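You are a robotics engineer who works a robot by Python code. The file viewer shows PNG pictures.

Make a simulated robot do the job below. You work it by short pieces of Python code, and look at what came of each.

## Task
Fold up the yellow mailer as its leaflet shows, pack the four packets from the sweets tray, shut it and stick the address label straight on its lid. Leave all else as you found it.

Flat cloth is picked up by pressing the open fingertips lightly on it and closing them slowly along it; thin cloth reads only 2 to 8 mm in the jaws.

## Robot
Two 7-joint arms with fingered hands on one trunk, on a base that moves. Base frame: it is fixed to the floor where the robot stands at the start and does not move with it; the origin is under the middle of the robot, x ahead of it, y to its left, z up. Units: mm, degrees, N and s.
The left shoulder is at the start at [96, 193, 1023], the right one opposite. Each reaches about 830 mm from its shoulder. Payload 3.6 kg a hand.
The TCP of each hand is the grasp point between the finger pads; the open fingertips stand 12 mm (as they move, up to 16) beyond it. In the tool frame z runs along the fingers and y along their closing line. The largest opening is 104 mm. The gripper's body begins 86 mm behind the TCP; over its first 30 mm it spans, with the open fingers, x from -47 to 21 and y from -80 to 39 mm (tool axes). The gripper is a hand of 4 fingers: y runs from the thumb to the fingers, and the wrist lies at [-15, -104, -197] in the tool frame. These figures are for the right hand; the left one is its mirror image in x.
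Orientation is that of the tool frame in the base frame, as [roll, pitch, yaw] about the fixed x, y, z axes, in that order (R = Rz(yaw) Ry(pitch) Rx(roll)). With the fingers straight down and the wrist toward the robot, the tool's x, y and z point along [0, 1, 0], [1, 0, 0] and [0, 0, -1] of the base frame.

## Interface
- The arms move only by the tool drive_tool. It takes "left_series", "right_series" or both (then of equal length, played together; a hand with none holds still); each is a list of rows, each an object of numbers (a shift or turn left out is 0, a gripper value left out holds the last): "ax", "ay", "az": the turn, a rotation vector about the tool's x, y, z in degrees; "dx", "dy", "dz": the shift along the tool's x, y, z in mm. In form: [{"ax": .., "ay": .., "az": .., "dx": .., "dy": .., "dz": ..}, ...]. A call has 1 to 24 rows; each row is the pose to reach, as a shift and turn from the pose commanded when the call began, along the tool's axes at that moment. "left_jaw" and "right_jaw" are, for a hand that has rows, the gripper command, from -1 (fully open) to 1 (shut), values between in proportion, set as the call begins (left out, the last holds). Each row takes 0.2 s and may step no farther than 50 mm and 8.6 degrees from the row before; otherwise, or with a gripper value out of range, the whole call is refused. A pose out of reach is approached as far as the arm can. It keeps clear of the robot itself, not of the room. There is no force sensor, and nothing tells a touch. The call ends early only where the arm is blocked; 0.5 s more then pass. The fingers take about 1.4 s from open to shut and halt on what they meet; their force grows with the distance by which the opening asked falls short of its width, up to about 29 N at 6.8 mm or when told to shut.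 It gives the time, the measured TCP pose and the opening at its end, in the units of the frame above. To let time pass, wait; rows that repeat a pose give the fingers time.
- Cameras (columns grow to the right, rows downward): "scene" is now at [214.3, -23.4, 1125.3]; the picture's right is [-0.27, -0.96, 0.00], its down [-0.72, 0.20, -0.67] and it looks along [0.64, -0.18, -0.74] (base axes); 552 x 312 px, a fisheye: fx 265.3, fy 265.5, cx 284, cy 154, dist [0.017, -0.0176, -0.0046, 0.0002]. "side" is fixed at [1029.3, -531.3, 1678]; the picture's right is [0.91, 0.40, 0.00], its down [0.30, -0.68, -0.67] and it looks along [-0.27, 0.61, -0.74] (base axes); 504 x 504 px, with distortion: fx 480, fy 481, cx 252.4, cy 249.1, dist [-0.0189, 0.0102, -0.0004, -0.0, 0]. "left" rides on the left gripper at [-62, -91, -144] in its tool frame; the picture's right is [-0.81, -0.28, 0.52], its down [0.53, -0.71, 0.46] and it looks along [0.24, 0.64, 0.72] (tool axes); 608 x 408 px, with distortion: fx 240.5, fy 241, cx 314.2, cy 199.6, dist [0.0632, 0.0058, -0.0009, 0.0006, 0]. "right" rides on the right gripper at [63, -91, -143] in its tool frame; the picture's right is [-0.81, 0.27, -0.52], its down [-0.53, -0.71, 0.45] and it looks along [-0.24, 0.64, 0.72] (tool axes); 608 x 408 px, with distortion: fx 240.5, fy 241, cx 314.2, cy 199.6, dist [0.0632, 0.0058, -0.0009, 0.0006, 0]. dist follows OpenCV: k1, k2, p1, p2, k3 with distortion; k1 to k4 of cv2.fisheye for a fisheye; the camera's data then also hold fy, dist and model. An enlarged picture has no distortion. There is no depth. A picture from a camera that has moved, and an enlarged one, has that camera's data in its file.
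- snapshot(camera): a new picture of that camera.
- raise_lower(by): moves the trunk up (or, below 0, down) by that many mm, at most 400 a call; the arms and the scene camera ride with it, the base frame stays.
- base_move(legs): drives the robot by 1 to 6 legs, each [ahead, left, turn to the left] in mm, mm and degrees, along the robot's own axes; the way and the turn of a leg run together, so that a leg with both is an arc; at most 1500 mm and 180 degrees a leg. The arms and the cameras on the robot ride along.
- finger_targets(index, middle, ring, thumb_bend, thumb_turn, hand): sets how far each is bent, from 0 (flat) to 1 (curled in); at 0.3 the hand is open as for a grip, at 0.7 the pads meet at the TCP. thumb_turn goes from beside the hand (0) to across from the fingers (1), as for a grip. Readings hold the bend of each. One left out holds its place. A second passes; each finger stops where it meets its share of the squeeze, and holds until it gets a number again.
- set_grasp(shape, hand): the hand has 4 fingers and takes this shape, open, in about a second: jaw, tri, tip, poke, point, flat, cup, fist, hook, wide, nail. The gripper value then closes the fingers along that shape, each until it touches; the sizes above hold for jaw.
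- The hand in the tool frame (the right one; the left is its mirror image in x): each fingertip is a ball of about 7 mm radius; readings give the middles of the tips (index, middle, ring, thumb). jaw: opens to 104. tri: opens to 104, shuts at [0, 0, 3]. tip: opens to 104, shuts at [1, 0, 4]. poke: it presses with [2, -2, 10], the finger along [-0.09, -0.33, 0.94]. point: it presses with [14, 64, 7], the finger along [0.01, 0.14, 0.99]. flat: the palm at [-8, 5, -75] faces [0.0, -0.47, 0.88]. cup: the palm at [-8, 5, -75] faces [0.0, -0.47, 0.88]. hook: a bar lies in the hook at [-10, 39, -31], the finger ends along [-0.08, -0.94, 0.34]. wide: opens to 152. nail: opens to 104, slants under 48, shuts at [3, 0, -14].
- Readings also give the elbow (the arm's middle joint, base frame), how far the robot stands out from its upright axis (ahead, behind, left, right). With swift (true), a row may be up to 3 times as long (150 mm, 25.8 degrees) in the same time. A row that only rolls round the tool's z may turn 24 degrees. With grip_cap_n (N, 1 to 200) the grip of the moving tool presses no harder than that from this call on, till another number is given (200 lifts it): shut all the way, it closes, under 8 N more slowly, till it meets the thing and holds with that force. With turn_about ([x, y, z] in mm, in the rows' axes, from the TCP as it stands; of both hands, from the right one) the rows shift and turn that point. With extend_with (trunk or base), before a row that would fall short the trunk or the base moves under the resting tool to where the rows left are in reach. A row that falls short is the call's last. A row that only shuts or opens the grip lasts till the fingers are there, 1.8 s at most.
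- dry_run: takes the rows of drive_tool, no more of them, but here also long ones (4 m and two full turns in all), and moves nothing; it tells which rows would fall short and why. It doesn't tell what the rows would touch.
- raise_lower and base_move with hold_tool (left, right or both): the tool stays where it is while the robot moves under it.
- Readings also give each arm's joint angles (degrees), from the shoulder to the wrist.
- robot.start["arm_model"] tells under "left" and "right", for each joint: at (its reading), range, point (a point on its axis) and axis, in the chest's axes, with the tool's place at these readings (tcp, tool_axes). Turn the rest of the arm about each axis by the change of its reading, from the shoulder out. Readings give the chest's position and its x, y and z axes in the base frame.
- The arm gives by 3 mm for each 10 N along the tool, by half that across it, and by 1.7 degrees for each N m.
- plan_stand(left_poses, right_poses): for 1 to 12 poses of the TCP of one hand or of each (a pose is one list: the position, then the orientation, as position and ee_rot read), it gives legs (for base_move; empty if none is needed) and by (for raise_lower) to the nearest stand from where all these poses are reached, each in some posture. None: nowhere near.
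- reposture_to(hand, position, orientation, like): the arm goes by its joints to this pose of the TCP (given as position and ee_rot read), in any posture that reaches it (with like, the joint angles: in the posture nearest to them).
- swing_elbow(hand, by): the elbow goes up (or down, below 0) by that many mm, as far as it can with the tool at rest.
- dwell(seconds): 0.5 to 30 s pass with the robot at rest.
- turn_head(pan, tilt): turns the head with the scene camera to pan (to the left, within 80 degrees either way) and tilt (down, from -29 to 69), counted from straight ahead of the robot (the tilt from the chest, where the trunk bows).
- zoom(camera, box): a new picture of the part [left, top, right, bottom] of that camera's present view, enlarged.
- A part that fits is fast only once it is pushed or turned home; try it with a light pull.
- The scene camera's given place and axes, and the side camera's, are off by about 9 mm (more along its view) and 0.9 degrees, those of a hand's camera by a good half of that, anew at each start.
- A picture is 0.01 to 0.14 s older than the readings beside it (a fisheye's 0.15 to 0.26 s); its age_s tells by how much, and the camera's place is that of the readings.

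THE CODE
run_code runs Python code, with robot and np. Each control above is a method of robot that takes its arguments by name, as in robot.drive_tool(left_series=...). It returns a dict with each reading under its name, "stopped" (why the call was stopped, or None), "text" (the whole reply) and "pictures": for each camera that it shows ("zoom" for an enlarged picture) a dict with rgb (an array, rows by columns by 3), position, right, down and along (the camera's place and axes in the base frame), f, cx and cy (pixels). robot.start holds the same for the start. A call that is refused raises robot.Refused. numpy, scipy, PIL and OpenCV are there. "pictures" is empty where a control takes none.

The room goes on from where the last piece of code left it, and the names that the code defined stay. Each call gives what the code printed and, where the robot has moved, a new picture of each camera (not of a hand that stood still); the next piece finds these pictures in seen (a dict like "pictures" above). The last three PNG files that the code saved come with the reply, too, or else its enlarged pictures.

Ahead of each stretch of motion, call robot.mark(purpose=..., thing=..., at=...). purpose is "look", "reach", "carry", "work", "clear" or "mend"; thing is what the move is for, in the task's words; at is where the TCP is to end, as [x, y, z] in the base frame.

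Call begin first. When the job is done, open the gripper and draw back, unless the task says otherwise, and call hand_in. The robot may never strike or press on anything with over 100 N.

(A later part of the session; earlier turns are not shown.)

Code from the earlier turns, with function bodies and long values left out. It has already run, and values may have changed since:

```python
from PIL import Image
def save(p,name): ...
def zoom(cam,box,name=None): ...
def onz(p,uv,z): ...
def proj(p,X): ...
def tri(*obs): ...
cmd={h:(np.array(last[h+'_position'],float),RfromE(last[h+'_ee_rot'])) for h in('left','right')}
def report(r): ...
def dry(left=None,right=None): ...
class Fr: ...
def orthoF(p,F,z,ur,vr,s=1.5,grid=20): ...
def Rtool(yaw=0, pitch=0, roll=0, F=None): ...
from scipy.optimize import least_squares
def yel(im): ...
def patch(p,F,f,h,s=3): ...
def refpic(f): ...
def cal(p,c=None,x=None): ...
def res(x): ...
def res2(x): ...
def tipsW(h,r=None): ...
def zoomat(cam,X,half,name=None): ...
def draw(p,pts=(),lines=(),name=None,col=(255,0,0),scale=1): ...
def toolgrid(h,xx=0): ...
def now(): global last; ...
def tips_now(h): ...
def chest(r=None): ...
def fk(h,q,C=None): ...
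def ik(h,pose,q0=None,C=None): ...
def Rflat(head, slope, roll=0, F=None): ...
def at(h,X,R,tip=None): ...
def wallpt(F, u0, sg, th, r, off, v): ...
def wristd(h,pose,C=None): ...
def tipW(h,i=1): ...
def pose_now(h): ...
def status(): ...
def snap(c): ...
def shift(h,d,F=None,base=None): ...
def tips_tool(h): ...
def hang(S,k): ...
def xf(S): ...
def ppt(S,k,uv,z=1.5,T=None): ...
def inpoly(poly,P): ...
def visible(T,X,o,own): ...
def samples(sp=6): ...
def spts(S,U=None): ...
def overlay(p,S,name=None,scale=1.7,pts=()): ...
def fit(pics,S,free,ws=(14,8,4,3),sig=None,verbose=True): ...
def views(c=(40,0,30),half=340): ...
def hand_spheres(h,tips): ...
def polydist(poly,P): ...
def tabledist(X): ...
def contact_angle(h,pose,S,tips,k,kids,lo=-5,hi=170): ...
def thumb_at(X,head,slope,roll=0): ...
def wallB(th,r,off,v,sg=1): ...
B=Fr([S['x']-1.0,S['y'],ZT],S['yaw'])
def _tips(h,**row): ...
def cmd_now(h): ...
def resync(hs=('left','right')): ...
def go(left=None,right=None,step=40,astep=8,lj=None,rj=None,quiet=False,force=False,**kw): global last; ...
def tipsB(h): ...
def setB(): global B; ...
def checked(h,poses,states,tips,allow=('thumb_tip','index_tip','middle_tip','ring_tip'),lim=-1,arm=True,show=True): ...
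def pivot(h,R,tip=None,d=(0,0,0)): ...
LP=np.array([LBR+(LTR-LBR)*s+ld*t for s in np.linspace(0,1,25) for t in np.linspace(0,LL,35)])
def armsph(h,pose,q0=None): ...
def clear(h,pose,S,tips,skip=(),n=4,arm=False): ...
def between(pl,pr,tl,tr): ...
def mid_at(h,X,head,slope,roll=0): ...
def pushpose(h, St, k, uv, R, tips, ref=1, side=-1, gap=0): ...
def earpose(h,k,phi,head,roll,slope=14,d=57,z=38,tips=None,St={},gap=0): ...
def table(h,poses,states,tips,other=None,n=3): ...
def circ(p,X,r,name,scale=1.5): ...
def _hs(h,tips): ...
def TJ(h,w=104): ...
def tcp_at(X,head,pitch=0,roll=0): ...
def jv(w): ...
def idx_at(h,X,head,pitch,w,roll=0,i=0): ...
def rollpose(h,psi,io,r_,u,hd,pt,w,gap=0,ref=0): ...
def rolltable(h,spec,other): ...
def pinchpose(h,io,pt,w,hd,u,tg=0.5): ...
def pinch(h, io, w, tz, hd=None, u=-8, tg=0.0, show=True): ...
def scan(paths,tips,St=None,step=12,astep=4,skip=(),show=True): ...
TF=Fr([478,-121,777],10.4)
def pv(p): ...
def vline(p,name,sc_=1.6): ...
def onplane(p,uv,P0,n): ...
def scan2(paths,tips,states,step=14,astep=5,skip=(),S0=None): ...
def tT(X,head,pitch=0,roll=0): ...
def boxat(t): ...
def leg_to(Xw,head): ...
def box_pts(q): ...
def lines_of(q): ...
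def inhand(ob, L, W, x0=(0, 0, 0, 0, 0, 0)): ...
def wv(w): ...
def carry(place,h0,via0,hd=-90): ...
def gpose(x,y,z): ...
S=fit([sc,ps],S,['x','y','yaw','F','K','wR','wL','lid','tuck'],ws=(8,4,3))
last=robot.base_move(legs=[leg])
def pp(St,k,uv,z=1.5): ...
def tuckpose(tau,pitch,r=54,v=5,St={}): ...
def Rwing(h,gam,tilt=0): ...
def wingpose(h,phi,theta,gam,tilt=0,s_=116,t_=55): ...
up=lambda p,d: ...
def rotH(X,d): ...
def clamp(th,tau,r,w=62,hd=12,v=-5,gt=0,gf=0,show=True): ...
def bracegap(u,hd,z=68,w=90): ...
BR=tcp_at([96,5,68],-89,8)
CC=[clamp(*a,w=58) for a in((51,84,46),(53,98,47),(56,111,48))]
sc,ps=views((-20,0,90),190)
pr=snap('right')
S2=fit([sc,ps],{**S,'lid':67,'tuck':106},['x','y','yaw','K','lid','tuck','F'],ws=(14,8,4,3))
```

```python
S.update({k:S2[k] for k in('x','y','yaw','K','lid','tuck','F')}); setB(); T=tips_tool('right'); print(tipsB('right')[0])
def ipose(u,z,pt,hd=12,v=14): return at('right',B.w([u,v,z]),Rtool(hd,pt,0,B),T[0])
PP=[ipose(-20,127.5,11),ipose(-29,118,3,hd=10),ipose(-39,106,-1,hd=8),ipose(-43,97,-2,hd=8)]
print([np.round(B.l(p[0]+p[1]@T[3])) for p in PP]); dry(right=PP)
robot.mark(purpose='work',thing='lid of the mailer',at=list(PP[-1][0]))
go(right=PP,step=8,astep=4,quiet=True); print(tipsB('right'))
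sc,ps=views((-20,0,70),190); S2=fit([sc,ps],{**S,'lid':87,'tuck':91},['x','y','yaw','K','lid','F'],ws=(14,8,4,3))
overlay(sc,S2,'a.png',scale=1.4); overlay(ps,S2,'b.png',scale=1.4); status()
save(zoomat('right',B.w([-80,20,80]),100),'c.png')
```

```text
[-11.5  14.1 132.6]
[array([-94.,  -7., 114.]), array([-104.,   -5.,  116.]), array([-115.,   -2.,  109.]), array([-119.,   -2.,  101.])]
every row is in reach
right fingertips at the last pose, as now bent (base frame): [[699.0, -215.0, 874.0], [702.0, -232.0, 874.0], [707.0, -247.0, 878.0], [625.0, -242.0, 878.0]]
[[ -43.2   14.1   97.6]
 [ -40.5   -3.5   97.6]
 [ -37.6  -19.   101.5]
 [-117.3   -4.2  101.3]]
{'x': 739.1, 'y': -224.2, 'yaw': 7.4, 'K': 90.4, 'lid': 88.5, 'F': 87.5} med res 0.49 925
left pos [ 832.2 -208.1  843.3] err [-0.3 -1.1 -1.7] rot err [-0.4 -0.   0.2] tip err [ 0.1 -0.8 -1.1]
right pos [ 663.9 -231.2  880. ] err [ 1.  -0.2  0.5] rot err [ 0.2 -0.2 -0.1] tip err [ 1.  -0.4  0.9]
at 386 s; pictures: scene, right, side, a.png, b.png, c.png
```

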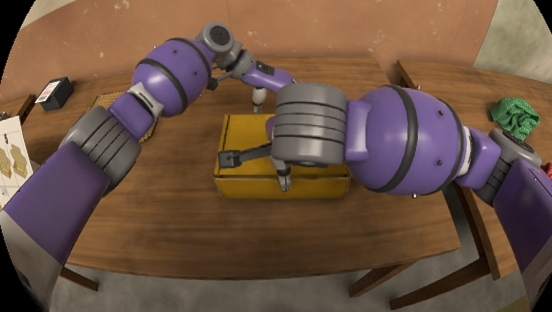

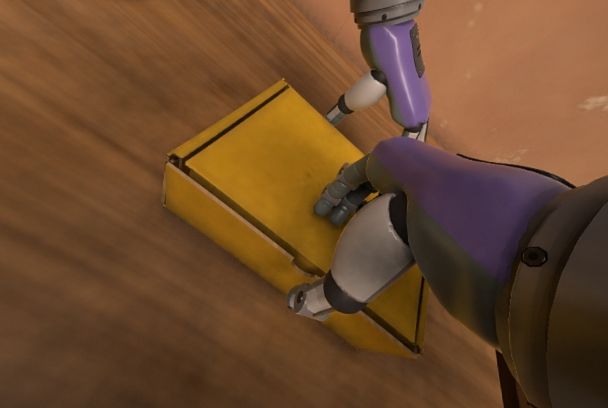

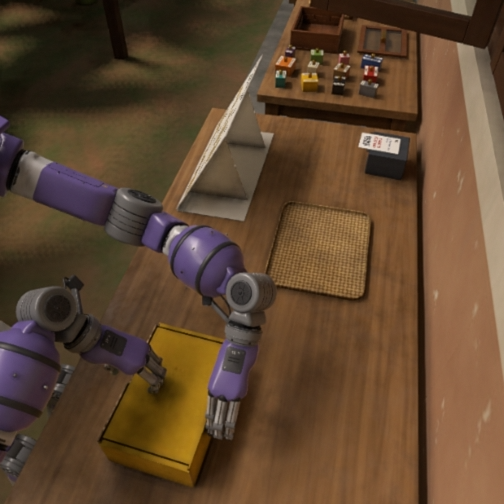

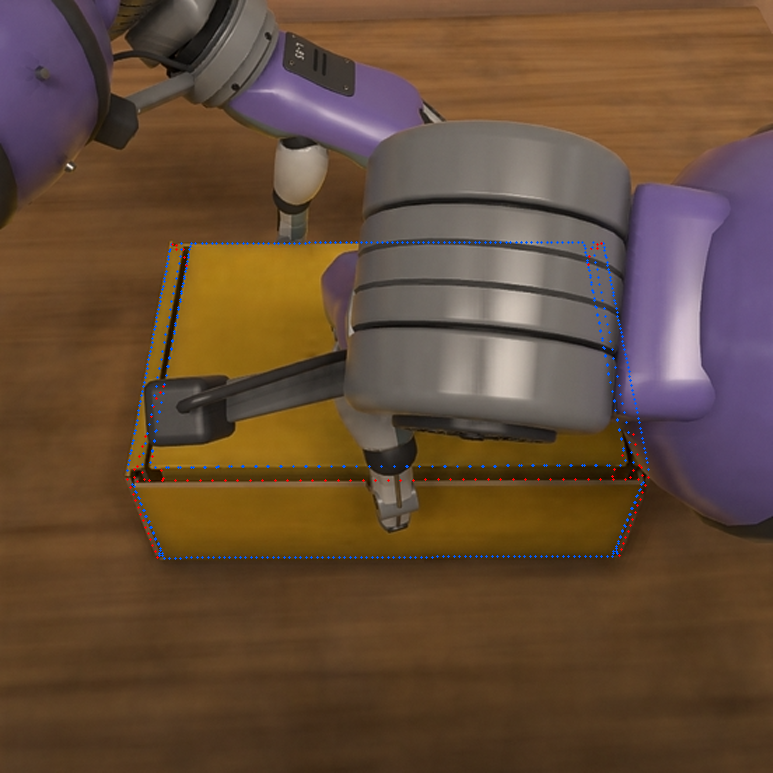

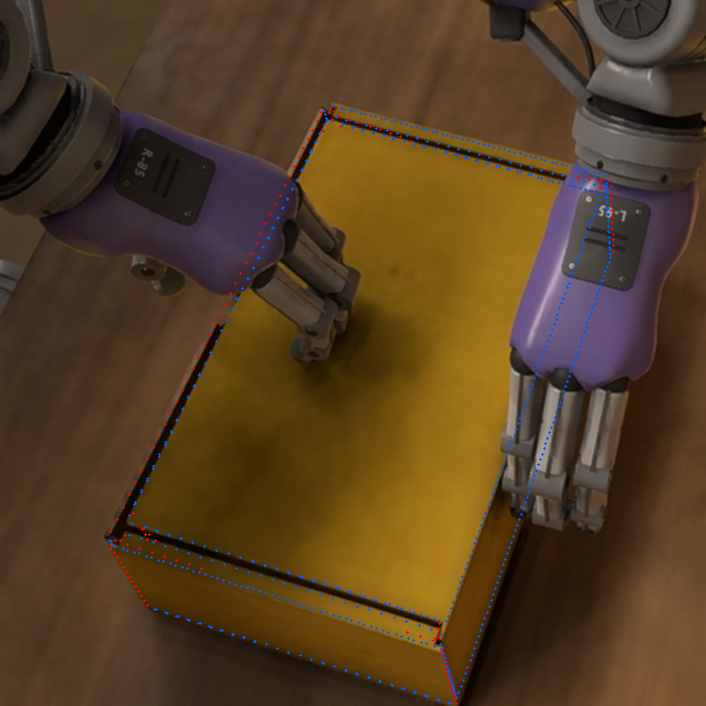

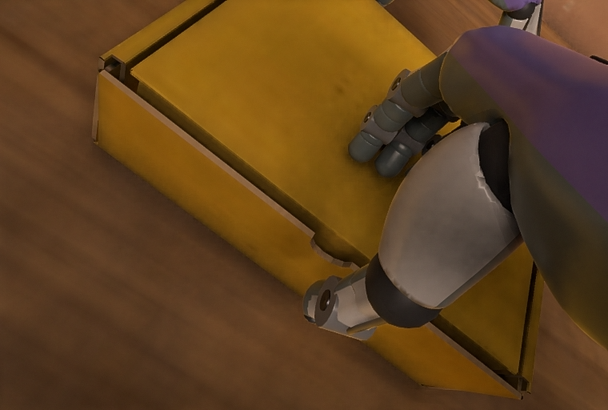

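```python
go(right=[ipose(-43,91.5,-2,hd=8)]*2,step=3,quiet=True); print(tipsB('right')); status()
sd=snap('side')
zq=zoom('side',[170,0,430,230]); zq['cam']='side'; zq=cal(zq)
Image.fromarray(orthoF(zq,TF,0,(-100,750),(350,1500),s=0.85,grid=100)).save('a.png'); save(zq,'b.png')
```

```text
[[ -43.6   14.2   95.3]
 [ -41.9   -3.2   95.2]
 [ -39.1  -18.8   99.2]
 [-118.8   -3.8   97.7]]
left pos [ 832.1 -208.1  843.4] err [-0.3 -1.  -1.6] rot err [-0.4 -0.   0.2] tip err [-0.  -0.8 -1. ]
right pos [ 662.4 -231.1  877. ] err [-0.5 -0.1  3. ] rot err [ 0.3 -0.3 -0.2] tip err [-0.5 -0.6  3.7]
at 387 s; pictures: scene, right, side, a.png, b.png
```

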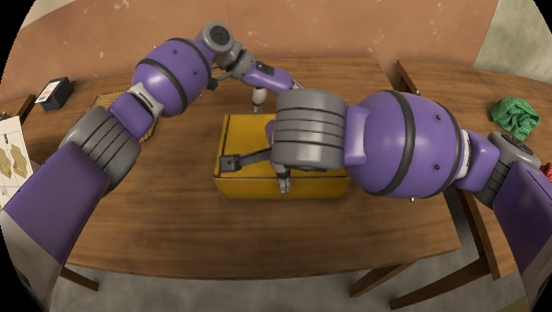

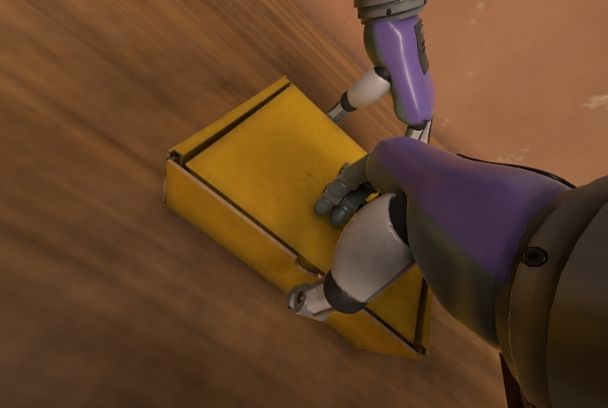

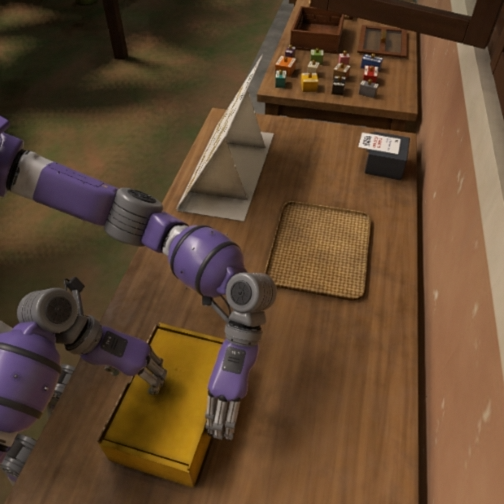

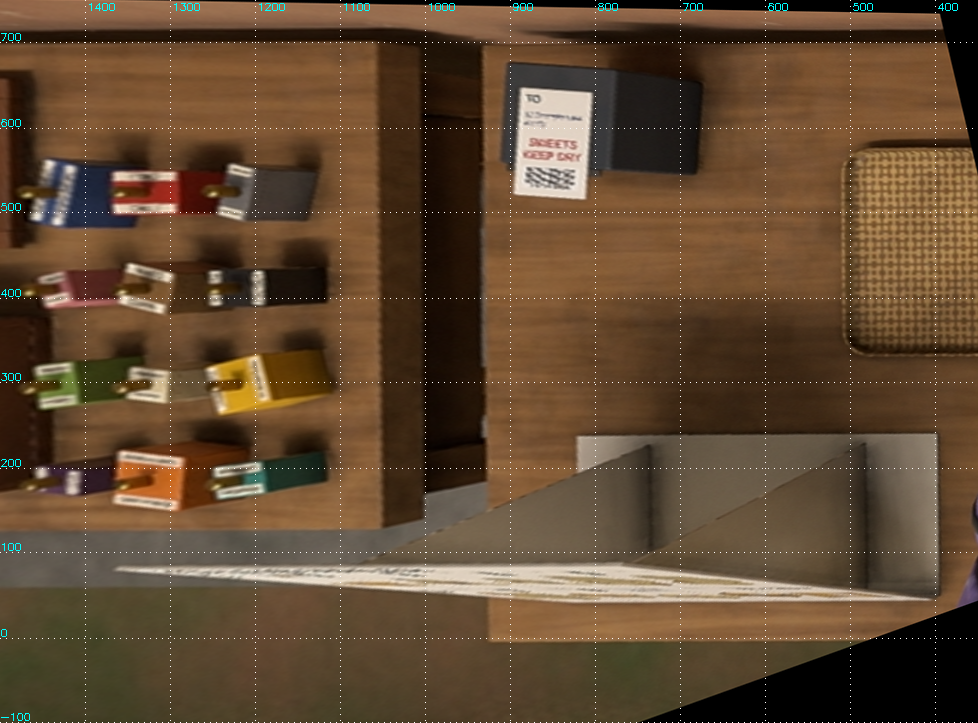

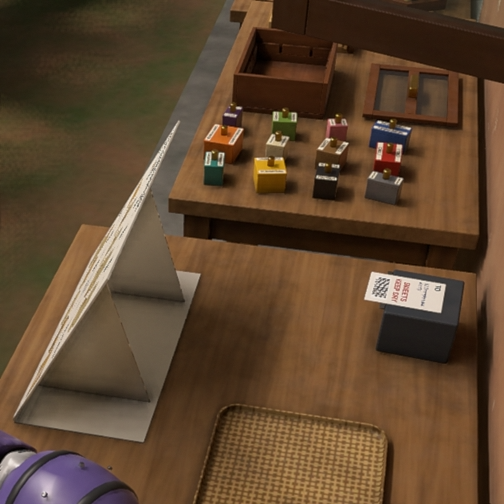

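```python
S.update(S2); S.update(lid=90,tuck=90); setB()
Lp=[up(BR,[10,0,10]),tcp_at([100,40,128],-88,10),tcp_at([60,180,145],-66,26),tcp_at([-100,275,140],-42,50),tcp_at([-250,310,130],-30,60)]
Rp=[ipose(-43,104,-2,hd=8),tcp_at([-72,-20,122],14,2),tcp_at([-60,-160,128],45,15),tcp_at([-170,-320,125],55,25),tcp_at([-325,-385,120],55,25)]
w=scan2({'left':Lp,'right':Rp},{'left':TJ('left',70),'right':TJ('right',62)},[{}]*5); dry(Lp,Rp)
robot.mark(purpose='clear',thing='lid of the mailer',at=list(Rp[-1][0]))
go(left=Lp,right=Rp,lj=wv(40),step=[8,30,42,45,45],astep=8.4)
sc,ps=views((-20,0,70),190); S2=fit([sc,ps],S,['x','y','yaw','K','lid','F'],ws=(8,4,3))
save(sc,'a.png'); save(ps,'b.png')
```

```text
0 l [ 343. -149.   78.] [(2.9, 'K', 'index'), (2.9, 'lid', 'index'), (54.2, 'base', 'thumb_tip'), (54.5, 'table', 'thumb_tip')] 581
0 r [ 158. -141.  110.] [(1.4, 'lid', 'middle_tip'), (25.5, 'F', 'thumb_tip'), (30.0, 'tuck', 'index_tip'), (84.1, 'base', 'middle_tip')] 327
   between (94.6, 'palm', 'middle')
1 l [ 340. -114.  128.] [(8.7, 'K', 'index_tip'), (8.7, 'lid', 'index_tip'), (40.6, 'wL', 'thumb_tip'), (43.4, 'iL', 'thumb_tip')] 561
1 r [ 165. -165.  122.] [(10.7, 'lid', 'middle_tip'), (29.6, 'F', 'thumb_tip'), (33.3, 'tuck', 'index_tip'), (77.0, 'wR', 'ring_tip')] 307
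   between (96.7, 'index', 'middle')
2 l [308.  28. 145.] [(23.1, 'iL', 'thumb_tip'), (23.1, 'pL', 'thumb_tip'), (23.2, 'K', 'thumb_tip'), (23.3, 'lid', 'thumb_tip')] 484
2 r [ 170. -305.  128.] [(22.1, 'F', 'thumb_tip'), (22.2, 'sR', 'thumb_tip'), (23.9, 'eFR', 'thumb_tip'), (24.0, 'lid', 'middle_tip')] 316
   between (100.0, 'index', 'middle')
3 l [153. 131. 140.] [(67.1, 'pL', 'index_tip'), (67.1, 'sL', 'index_tip'), (69.2, 'iL', 'index_tip'), (70.4, 'K', 'middle_tip')] 365
3 r [  51. -459.  125.] [(39.0, 'pR', 'index_tip'), (39.0, 'sR', 'index_tip'), (41.2, 'iR', 'index_tip'), (43.0, 'eFR', 'index_tip')] 361
   between (291.2, 'index_tip', 'index')
4 l [  5. 174. 130.] [(82.8, 'table', 'thumb_tip'), (121.4, 'leaflet', 'wrist'), (141.6, 'sL', 'index_tip'), (141.9, 'pL', 'index_tip')] 345
4 r [-107. -516.  120.] [(95.1, 'table', 'thumb_tip'), (181.5, 'sR', 'index_tip'), (182.9, 'F', 'index_tip'), (183.3, 'pR', 'index_tip')] 373
   between (534.4, 'index_tip', 'index_tip')
every row is in reach
left fingertips at the last pose, as now bent (base frame): [[476.0, 34.0, 950.0], [483.0, 50.0, 950.0], [486.0, 67.0, 953.0], [429.0, 60.0, 860.0]]
right fingertips at the last pose, as now bent (base frame): [[478.0, -613.0, 909.0], [493.0, -621.0, 909.0], [506.0, -630.0, 913.0], [451.0, -678.0, 878.0]]
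t=391.2 stopped=None
 left: [449.   51.6 905.4] rot [119.9   0.   67.5] err [-2.4  0.4 -1.6] 0.2deg w=40.1 q=[-28.  14.  44. 122. -33.  59.  76.] elbow [ 28. -25. 977.]
 right: [ 465.1 -648.   894.2] rot [154.8   0.1 152.6] err [-1.  -0.3 -2.8] 0.3deg w=61.2 q=[ 113.  135. -114.  115.  152.  -64. -109.] elbow [ 156. -735. 1168.]
 TEXT: ["left joints allow a turn about the tool's z of: [150.0, -70.0]", "right joints allow a turn about the tool's z of: [60.0, -120.0]"]
{'x': 740.3, 'y': -224.0, 'yaw': 7.3, 'K': 91.4, 'lid': 90.0, 'F': 86.8} med res 0.43 1359
at 391 s; pictures: scene, right, left, side, a.png, b.png
```

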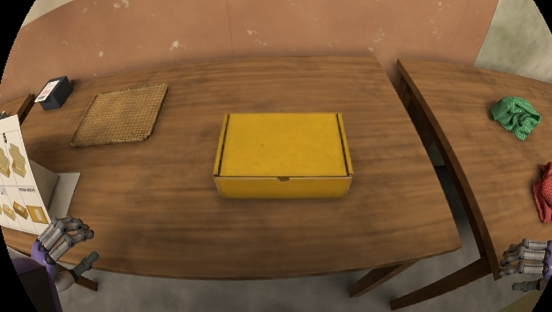

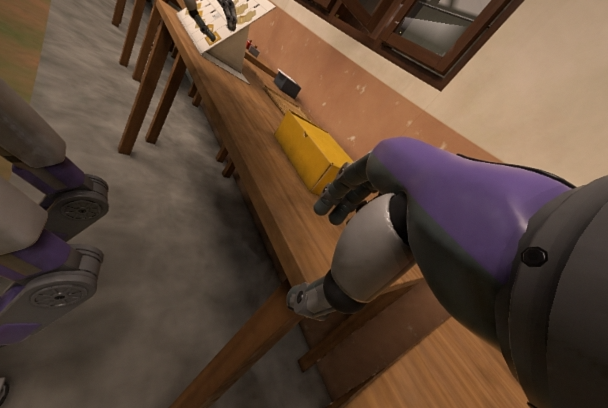

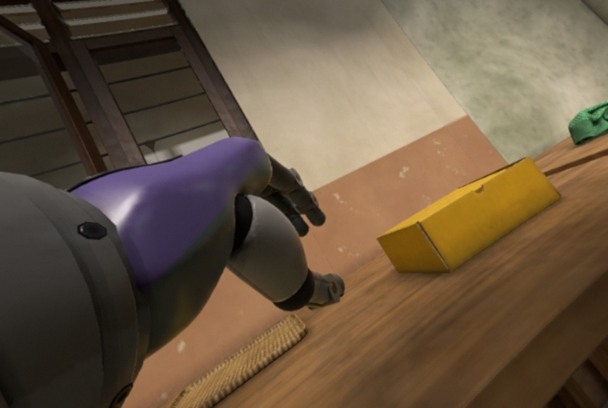

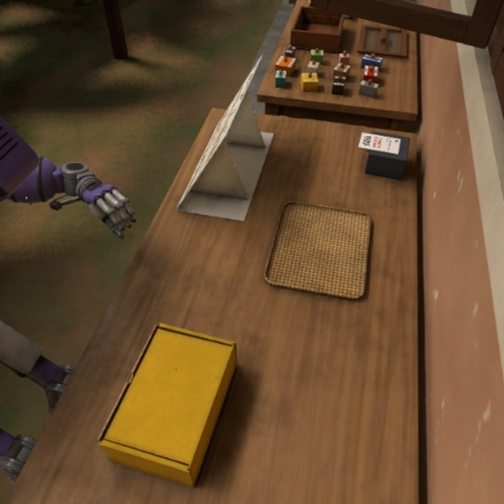

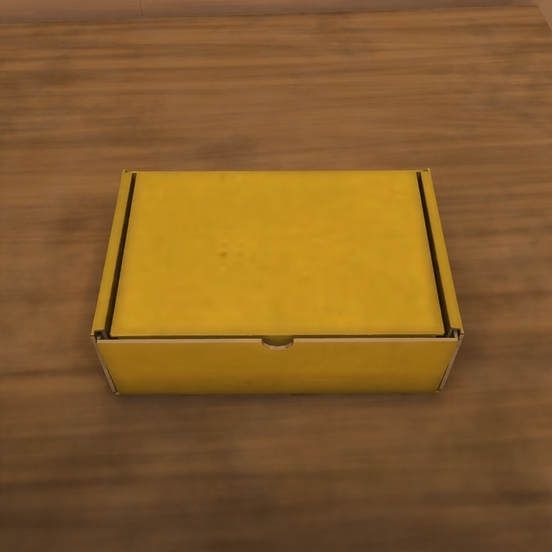

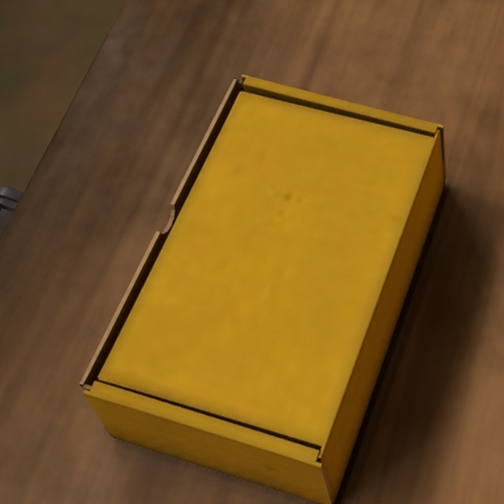

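```python
S.update(S2); setB()
pr=snap('right'); pl=snap('left'); sd=snap('side')
zr=zoom('right',[100,0,460,240]); zr['cam']='right'; zr=cal(zr); save(zr,'a.png')
zl2=zoom('left',[0,0,330,220]); zl2['cam']='left'; zl2=cal(zl2); save(zl2,'b.png')
zs2=zoom('side',[280,0,504,120]); zs2['cam']='side'; zs2=cal(zs2); save(zs2,'c.png')
print('leg foot',TF.l(onz(pr,(124,153),0)))
for z_ in(200,300,400,500,600): print(z_,TF.l(onz(sd,(312,17),777+z_)),TF.l(onz(sd,(480,45),777+z_)))
```

```text
leg foot [  34.9  866.9 -777. ]
200 [ 280.  1279.1  200. ] [ 856.3 1191.6  200. ]
300 [ 306.9 1028.4  300. ] [802.4 953.1 300. ]
400 [333.7 777.7 400. ] [748.5 714.7 400. ]
500 [360.5 527.  500. ] [694.6 476.3 500. ]
600 [387.4 276.3 600. ] [640.7 237.8 600. ]
at 391 s; pictures: a.png, b.png, c.png
```

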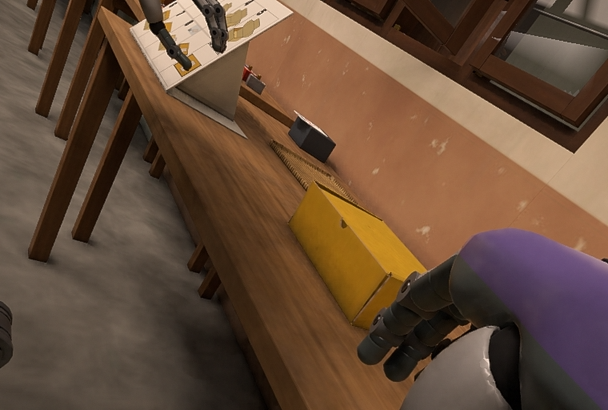

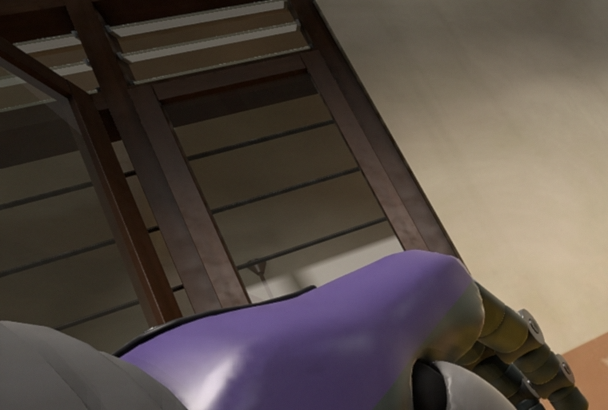

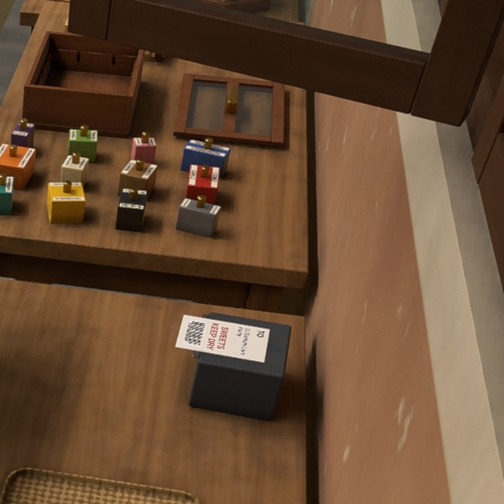

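```python
def legs_to(pts):
    x,y,hd=last['robot x, y, heading']; out=[]
    for Xw,head in pts:
        d=np.array(Xw[:2])-[x,y]; t=head-hd; a=np.radians(hd+t/2); k=1 if abs(t)<1e-3 else np.radians(t)/2/np.sin(np.radians(t)/2)
        out.append([float(k*(d[0]*np.cos(a)+d[1]*np.sin(a))),float(k*(-d[0]*np.sin(a)+d[1]*np.cos(a))),float(t)]); x,y,hd=Xw[0],Xw[1],head
    return out
legs=legs_to([(TF.w([-295,640,0]),10.4),(TF.w([-210,825,0]),10.4)]); print(legs)
robot.mark(purpose='reach',thing='address label',at=list(TF.w([522,740,73])))
last=robot.base_move(legs=legs); print(last['text']); resync()
x,y,hd=last['robot x, y, heading']; print(TF.l([x,y,777]),TF.l(cmd['left'][0]),TF.l(cmd['right'][0]))
zs=zoomat('scene',TF.w([560,737,60]),110,'a.png'); zl=zoomat('side',TF.w([560,737,60]),110,'b.png')
```

```text
[[-39.52667615227274, 761.1791607041073, 3.4000000000000004], [84.99999999999999, 184.99999999999991, 0.0]]
time: 403.8
left_position: [307.7, 947.2, 904.8]
left_ee_rot: [119.9, 0.0, 70.5]
left_gripper_width: 40.1
left_shape: wide
left_bend: [0.54, 0.55, 0.54, 0.54, 1.0]
left_fingertips: [[-5.8, 26.4, 4.3], [11.2, 27.2, 4.0], [27.9, 28.2, 0.2], [-0.5, -29.1, 2.4]]
left_joint angles: [-27.7, 13.8, 44.4, 121.8, -33.0, 58.8, 75.5]
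left_elbow: [-109.6, 847.4, 978.6]
right_position: [360.1, 247.7, 895.5]
right_ee_rot: [154.9, 0.1, 155.5]
right_gripper_width: 61.2
right_shape: jaw
right_bend: [0.46, 0.46, 0.46, 0.47, 1.0]
right_fingertips: [[5.9, 37.9, 3.6], [-10.6, 37.9, 4.3], [-27.6, 39.3, 0.0], [-0.3, -39.3, 2.5]]
right_joint angles: [113.2, 134.8, -114.4, 114.8, 151.6, -64.4, -109.1]
right_elbow: [53.4, 148.2, 1167.4]
trunk travel left (down, up): [-391.0, 145.0]
robot x, y, heading: [104.2, 595.5, 10.0]
stands out: [324.0, 260.0, 491.0, 598.0]
chest position: [158.1, 605.5, 1167.4]
chest axes: [[0.8616, 0.1534, -0.4839], [-0.1753, 0.9845, 0.0], [0.4764, 0.0848, 0.8751]]
head pan, tilt: [0.1, 52.0]
stopped in leg 2: the robot was blocked (the scanner: something stands in the base's way); the commanded pose is now the measured one
[-238.3  772.2    0. ] [  25.3 1082.1  128.5] [-50.1 385.7 117.5]
at 404 s; pictures: scene, right, left, side, a.png, b.png
```

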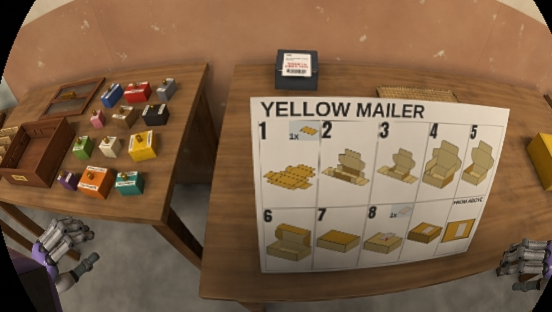

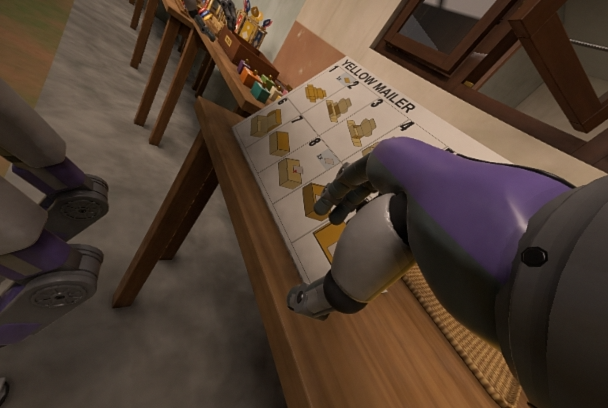

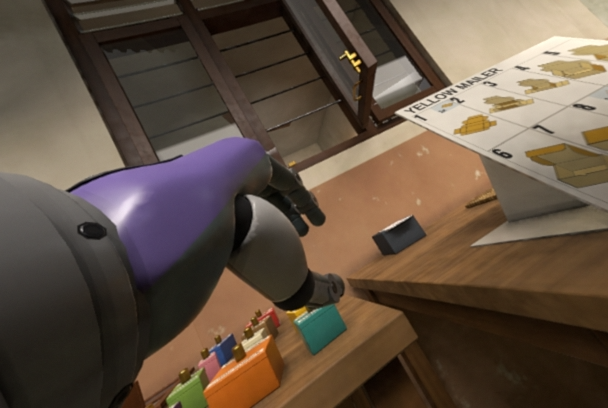

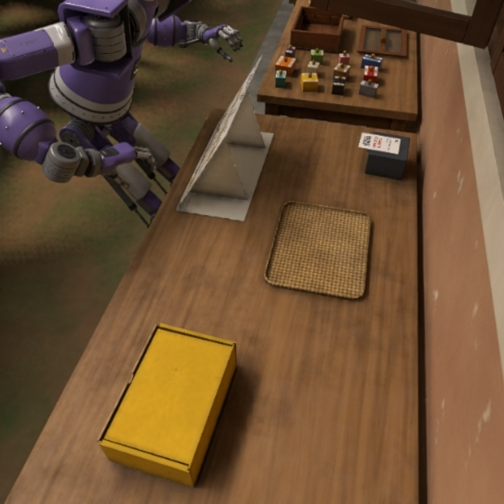

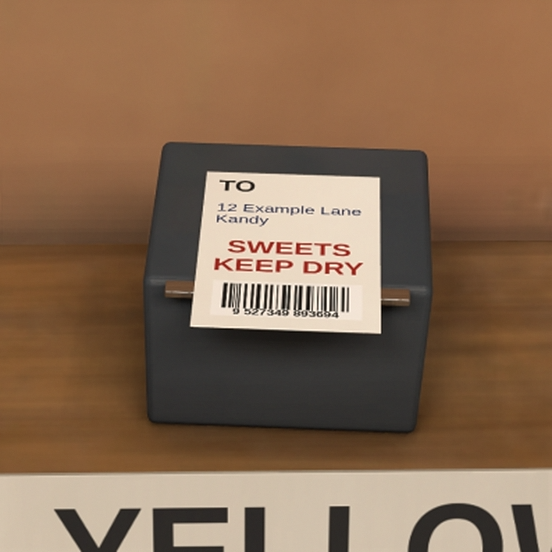

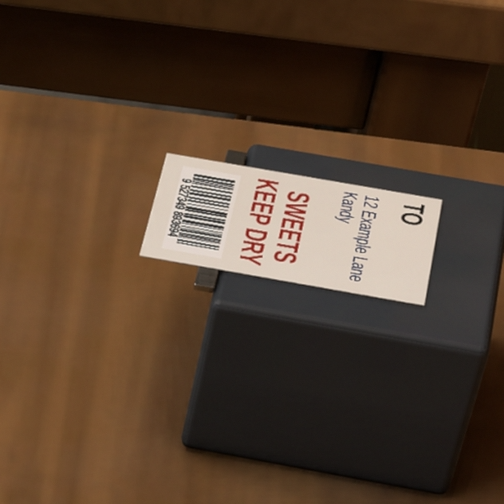

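```python
LC=[]
for nm,a_,b_ in (('near L',(190,326),(166,153)),('near R',(381,334),(139,256)),('far L',(206,171),(442,199)),('far R',(380,177),(425,305)),('bar R',(411,292),(195,282)),('blk bot near R',(416,433),(182,446))):
    X,e=tri((zs,a_),(zl,b_)); print(nm,TF.l(X),e,'| scene on 71:',TF.l(onz(zs,a_,848))); LC.append(TF.l(X))
LC=np.array(LC[:4]); print('size',np.linalg.norm(LC[2]-LC[0]),np.linalg.norm(LC[3]-LC[1]),np.linalg.norm(LC[0]-LC[1]),np.linalg.norm(LC[2]-LC[3]),'yaw',np.degrees(np.arctan2(*(LC[2]+LC[3]-LC[0]-LC[1])[1::-1])))
zh=zoomat('left',TF.w([560,737,60]),90,'c.png')
draw(zh,pts=TF.w(LC),name='c.png',scale=1.4);
```

```text
near L [517.  773.1  76.3] [2.6, 2.6] | scene on 71: [520.5 771.9  71. ]
near R [511.7 696.9  76. ] [2.8, 2.8] | scene on 71: [514.6 695.   71. ]
far L [631.7 765.6  76.6] [2.6, 2.6] | scene on 71: [636.7 764.4  71. ]
far R [626.5 689.   76.7] [2.9, 2.9] | scene on 71: [631.3 686.9  71. ]
bar R [535.6 682.6  78.1] [1.8, 1.8] | scene on 71: [543.4 680.5  71. ]
blk bot near R [543.5 672.8   2.2] [3.0, 3.0] | scene on 71: [451.8 686.3  71. ]
size 114.88455074552016 115.03903685271352 76.37506137477084 76.79446594644699 yaw -3.8066297042835195
at 404 s; pictures: c.png
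```

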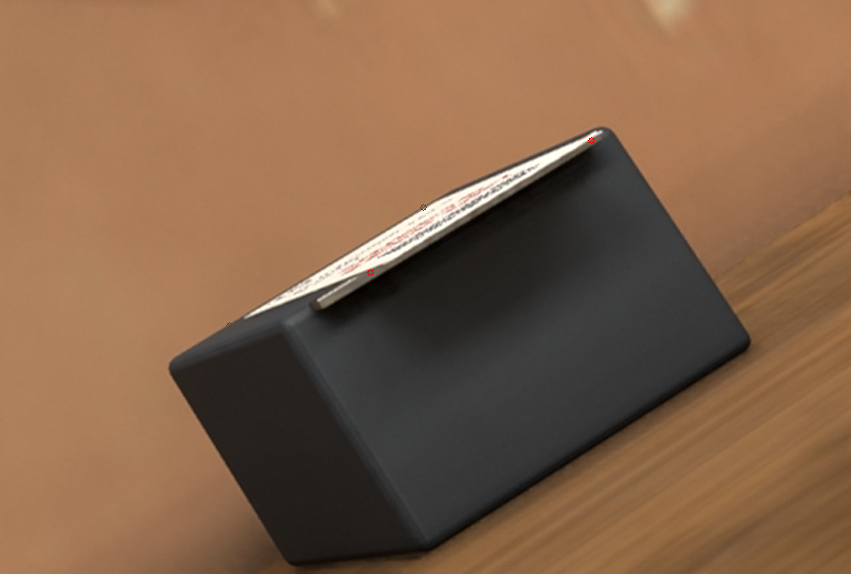

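```python
LF=Fr(TF.w([514.0,735,75]),10.4-3.8)
def lpose(x,y,z,hd=-32,pt=60): return at('left',LF.w([x,y,z]),Rtool(hd,pt,0,LF),(0,0,3))
robot.mark(purpose='reach',thing='address label',at=list(lpose(13,0,0)[0]))
last=robot.raise_lower(by=-90,hold_tool='both'); print(last['text']); resync()
def swivel_report(p):
    C=chest(); sh=C[0]+C[1]@[20,192.6,0]; w,d=wristd('left',p); n=(w-sh)/d; l1,l2=313,290; a_=(l1*l1-l2*l2+d*d)/(2*d); r=np.sqrt(max(l1*l1-a_*a_,0))
    o=np.cross([0,0,1.],n); o/=np.linalg.norm(o); dn=np.cross(n,o)*-1; dn*=np.sign(-dn[2]); out=[]
    for sw in(0,30,60,90,120):
        el=sh+n*a_+r*(dn*np.cos(np.radians(sw))+o*np.sin(np.radians(sw))); dd=(el-w)/np.linalg.norm(el-w)
        X=np.array([w+dd*s for s in(0,75,110,145,200,260)]+[el+(sh-el)*s for s in(0,.3,.6)]); rr=np.array([46,55,66,60,45,50,58,55,60.])
        Xt=TF.l(X); tb=np.linalg.norm(np.c_[np.maximum(-Xt[:,0],0),np.maximum(Xt[:,1]-930,0),Xt[:,2]],axis=1)-rr
        bl=np.linalg.norm(np.c_[np.maximum(165-Xt[:,0],0),np.maximum(1100-Xt[:,1],0),np.maximum(Xt[:,2]-85,0)],axis=1)-rr
        out.append((sw,np.round(TF.l(el)).tolist(),'leaf',round((np.linalg.norm(X[:,None]-LP[None],axis=2).min(1)-rr).min()),'table',round(tb.min()),'blocks',round(bl.min())))
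    print(np.round(TF.l(p[0])),'wrist',np.round(TF.l(w)),round(d)); [print('   ',o_) for o_ in out]
path=[tT([200,965,140],-33,60),tT([360,865,118],-36,60),lpose(-38,24,10),lpose(13,0,0)]
for p in path[1:]: swivel_report(p)
dry(left=path);
```

```text
time: 405.7
left_position: [307.5, 947.0, 906.3]
left_ee_rot: [119.9, 0.0, 70.4]
left_gripper_width: 40.1
left_shape: wide
left_bend: [0.54, 0.55, 0.54, 0.54, 1.0]
left_fingertips: [[-5.8, 26.4, 4.3], [11.2, 27.2, 4.0], [27.9, 28.2, 0.2], [-0.5, -29.1, 2.4]]
left_joint angles: [-31.5, 14.4, 57.0, 134.1, -25.5, 54.4, 83.6]
left_elbow: [-119.1, 852.7, 937.0]
right_position: [359.6, 249.1, 893.3]
right_ee_rot: [154.9, 0.1, 155.5]
right_gripper_width: 61.2
right_shape: jaw
right_bend: [0.46, 0.46, 0.46, 0.47, 1.0]
right_fingertips: [[5.9, 37.9, 3.6], [-10.6, 37.9, 4.3], [-27.6, 39.3, 0.0], [-0.3, -39.3, 2.5]]
right_joint angles: [110.5, 142.3, -97.3, 119.9, 157.7, -71.5, -102.3]
right_elbow: [40.9, 173.3, 1126.9]
trunk travel left (down, up): [-301.0, 235.0]
robot x, y, heading: [104.2, 595.5, 10.0]
stands out: [344.0, 284.0, 488.0, 599.0]
chest position: [172.7, 607.9, 1082.6]
chest axes: [[0.8143, 0.145, -0.562], [-0.1753, 0.9845, 0.0], [0.5533, 0.0986, 0.8271]]
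head pan, tilt: [0.1, 52.0]
[360. 865. 118.] wrist [ 189. 1008.  126.] 382
    (0, [-67.0, 975.0, -7.0], 'leaf', 111, 'table', 14, 'blocks', 54)
    (30, [-68.0, 1093.0, 21.0], 'leaf', 155, 'table', 74, 'blocks', 28)
    (60, [-41.0, 1182.0, 98.0], 'leaf', 155, 'table', 103, 'blocks', 9)
    (90, [5.0, 1219.0, 202.0], 'leaf', 155, 'table', 103, 'blocks', 19)
    (120, [60.0, 1195.0, 307.0], 'leaf', 155, 'table', 103, 'blocks', 44)
[476. 763.  86.] wrist [304. 905.  95.] 500
    (0, [22.0, 942.0, 35.0], 'leaf', 67, 'table', -21, 'blocks', 115)
    (30, [42.0, 1024.0, 56.0], 'leaf', 100, 'table', 17, 'blocks', 75)
    (60, [74.0, 1082.0, 112.0], 'leaf', 119, 'table', 44, 'blocks', 30)
    (90, [111.0, 1100.0, 189.0], 'leaf', 124, 'table', 49, 'blocks', 51)
    (120, [141.0, 1073.0, 266.0], 'leaf', 114, 'table', 49, 'blocks', 85)
[525. 736.  76.] wrist [353. 878.  85.] 553
    (0, [67.0, 927.0, 74.0], 'leaf', 51, 'table', 15, 'blocks', 137)
    (30, [84.0, 985.0, 88.0], 'leaf', 98, 'table', 20, 'blocks', 83)
    (60, [108.0, 1026.0, 129.0], 'leaf', 114, 'table', 36, 'blocks', 46)
    (90, [133.0, 1038.0, 185.0], 'leaf', 117, 'table', 39, 'blocks', 64)
    (120, [153.0, 1018.0, 241.0], 'leaf', 107, 'table', 39, 'blocks', 111)
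every row is in reach
left fingertips at the last pose, as now bent (base frame): [[874.0, 685.0, 875.0], [882.0, 700.0, 875.0], [886.0, 717.0, 878.0], [851.0, 702.0, 827.0]]
at 406 s; pictures: scene, side
```

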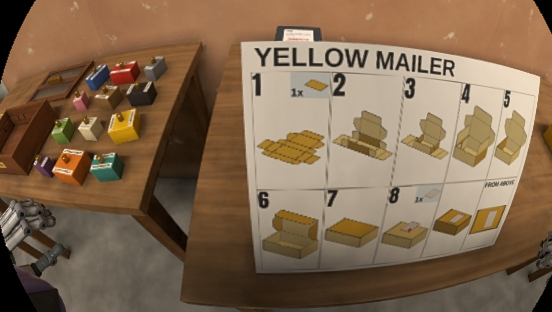

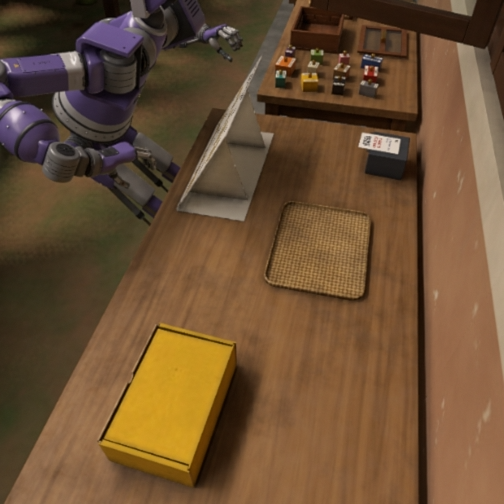

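```python
path=[tT([190,1005,155],-38,60),tT([360,865,160],-37,60),lpose(-45,28,52)]
for p in path: swivel_report(p)
go(left=path,lj=wv(34),step=[42,42,32]); print(TF.l(last['left_elbow']))
zh=zoomat('left',LF.w([30,0,0]),75,'c.png'); P_,R_=pose_now('left'); X=tips_tool('left')@R_.T+P_
LCW=lambda: LF.w(np.array([[0,38.2,0],[115,38.2,0],[115,-38.2,0],[0,-38.2,0],[0,38.2,0]]))
draw(zh,pts=X,lines=[LCW()],name='c.png',col=(0,255,255),scale=1.5); zl=zoomat('side',LF.w([0,20,20]),130); draw(zl,pts=X,lines=[LCW()],name='b.png',col=(0,255,255),scale=1.6); print(LF.l(X))
```

```text
[ 190. 1005.  155.] wrist [  24. 1154.  163.] 289
    (0, [-130.0, 987.0, -17.0], 'leaf', 185, 'table', 85, 'blocks', 116)
    (30, [-216.0, 1088.0, 14.0], 'leaf', 278, 'table', 170, 'blocks', 116)
    (60, [-257.0, 1186.0, 100.0], 'leaf', 304, 'table', 220, 'blocks', 116)
    (90, [-243.0, 1254.0, 218.0], 'leaf', 304, 'table', 231, 'blocks', 116)
    (120, [-176.0, 1274.0, 336.0], 'leaf', 304, 'table', 231, 'blocks', 116)
[360. 865. 160.] wrist [ 191. 1011.  168.] 368
    (0, [-43.0, 979.0, 1.0], 'leaf', 114, 'table', 8, 'blocks', 55)
    (30, [-48.0, 1099.0, 31.0], 'leaf', 154, 'table', 97, 'blocks', 25)
    (60, [-31.0, 1189.0, 113.0], 'leaf', 154, 'table', 141, 'blocks', 22)
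    (90, [6.0, 1226.0, 225.0], 'leaf', 154, 'table', 141, 'blocks', 48)
    (120, [50.0, 1200.0, 337.0], 'leaf', 154, 'table', 141, 'blocks', 76)
[469. 767. 128.] wrist [297. 910. 137.] 478
    (0, [27.0, 943.0, 38.0], 'leaf', 64, 'table', -18, 'blocks', 112)
    (30, [46.0, 1033.0, 61.0], 'leaf', 97, 'table', 45, 'blocks', 68)
    (60, [76.0, 1097.0, 124.0], 'leaf', 118, 'table', 76, 'blocks', 31)
    (90, [109.0, 1118.0, 211.0], 'leaf', 123, 'table', 91, 'blocks', 64)
    (120, [136.0, 1090.0, 297.0], 'leaf', 111, 'table', 91, 'blocks', 100)
t=409.5 stopped=None
 left: [801.2 717.2 903. ] rot [120.   -0.1  64.6] err [ 0.6 -1.3 -2.5] 0.1deg w=33.4 q=[ 81.  28. -53.  86. -30.  -7.  80.] elbow [351. 961. 887.]
 right: [358.5 249.1 895.1] rot [155.    0.1 155.4] err [-0.6 -0.3  0.6] 0.1deg w=61.2 q=[ 110.  142.  -98.  120.  158.  -71. -102.] elbow [  42.  175. 1125.]
 TEXT: ["left joints allow a turn about the tool's z of: [290.0, -210.0]"]
[  70.7 1087.1  110.1]
[[-34.8  13.6  68.4]
 [-26.   28.7  68.5]
 [-19.3  44.   71.5]
 [-52.9  31.8  27.4]]
at 410 s; pictures: scene, left, side, c.png, b.png
```

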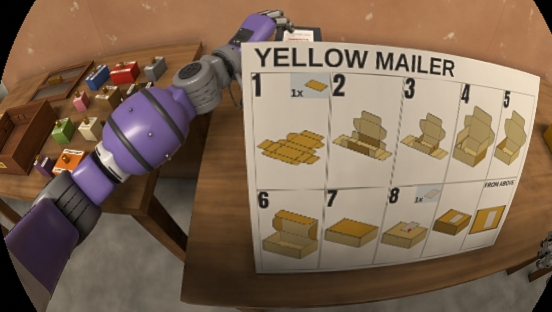

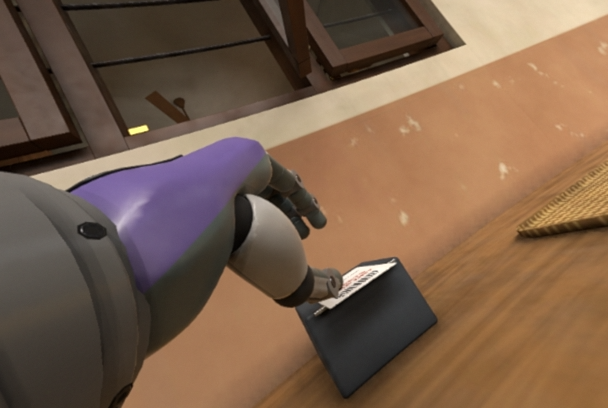

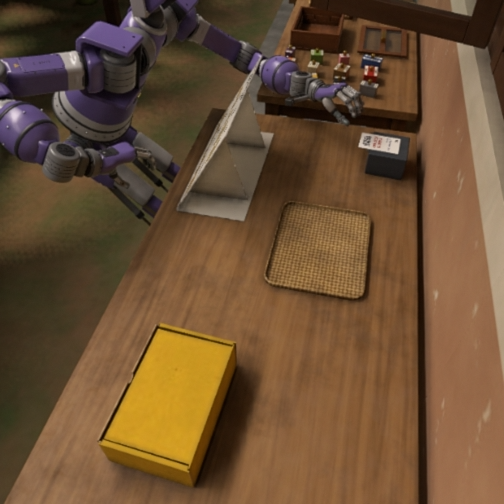

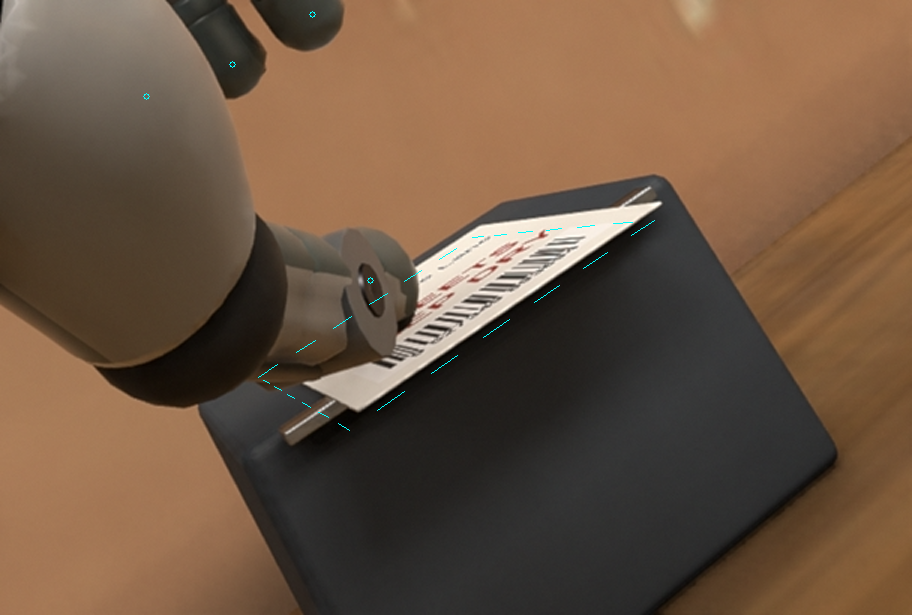

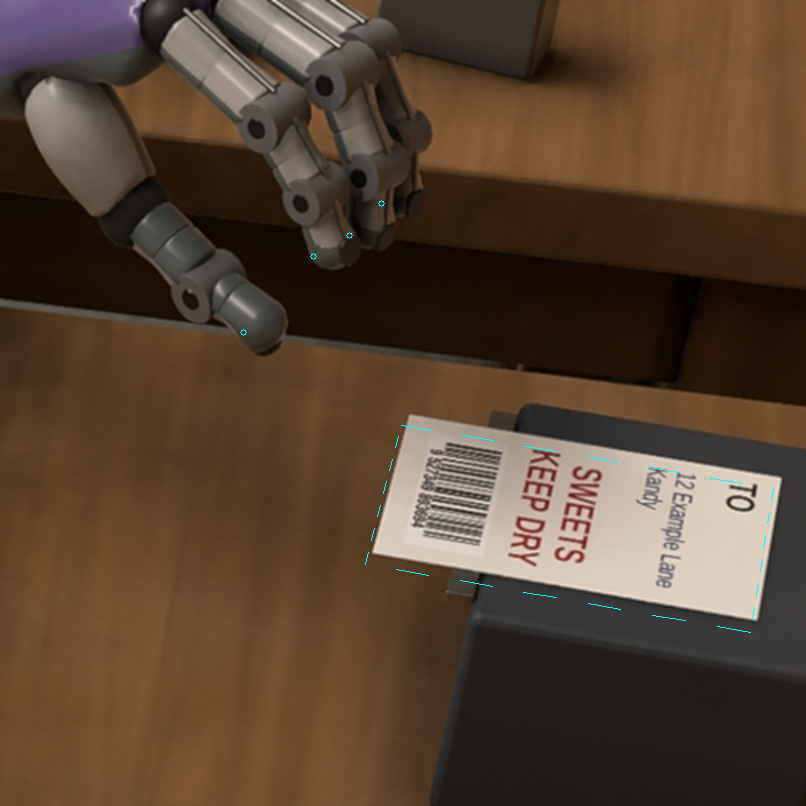

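```python
zh=zoomat('left',LF.w([30,0,0]),75); zl=zoomat('side',LF.w([0,20,20]),130); P_,R_=pose_now('left'); X=tips_tool('left')@R_.T+P_
offs=np.mean([np.array([259,322])/1.6-proj(zl,X[3]),np.array([330,247])/1.6-proj(zl,X[0])],0); print(offs)
cs=np.array([[0,38.2,0],[0,-38.2,0],[115,-38.2,0],[115,38.2,0]])
oh=[(0,(358,411)),(1,(662,203)),(2,(485,226))]; os_=[(0,(409,415)),(1,(373,553)),(2,(757,619)),(3,(781,477))]
def lab(x): return Fr(LF.w(x[:3]),LF.yaw+x[3]).w(cs)
so=least_squares(lambda x:np.r_[np.concatenate([proj(zh,lab(x)[i])-np.array(uv)/1.5 for i,uv in oh]),np.concatenate([proj(zl,lab(x)[i])+offs-np.array(uv)/1.6 for i,uv in os_])],[0,0,0,0]); print(so.x,so.fun)
for uv in((283,432),(648,188)): print('bar',LF.l(onz(zh,np.array(uv)/1.5,852+so.x[2])))
```

```text
[10.7 -5.9]
[-2.6 -2.8  2.1 -0.3] [ 0.1  0.8  1.8 -0.2 -2.9 -1.1  0.5 -1.2 -0.8 -0.7  0.   1.5  0.9  0.7]
bar [20.9 47.3  2.1]
bar [ 18.7 -50.1   2.1]
at 410 s; pictures: scene, side, 1271_zoom.png, 1273_zoom.png
```

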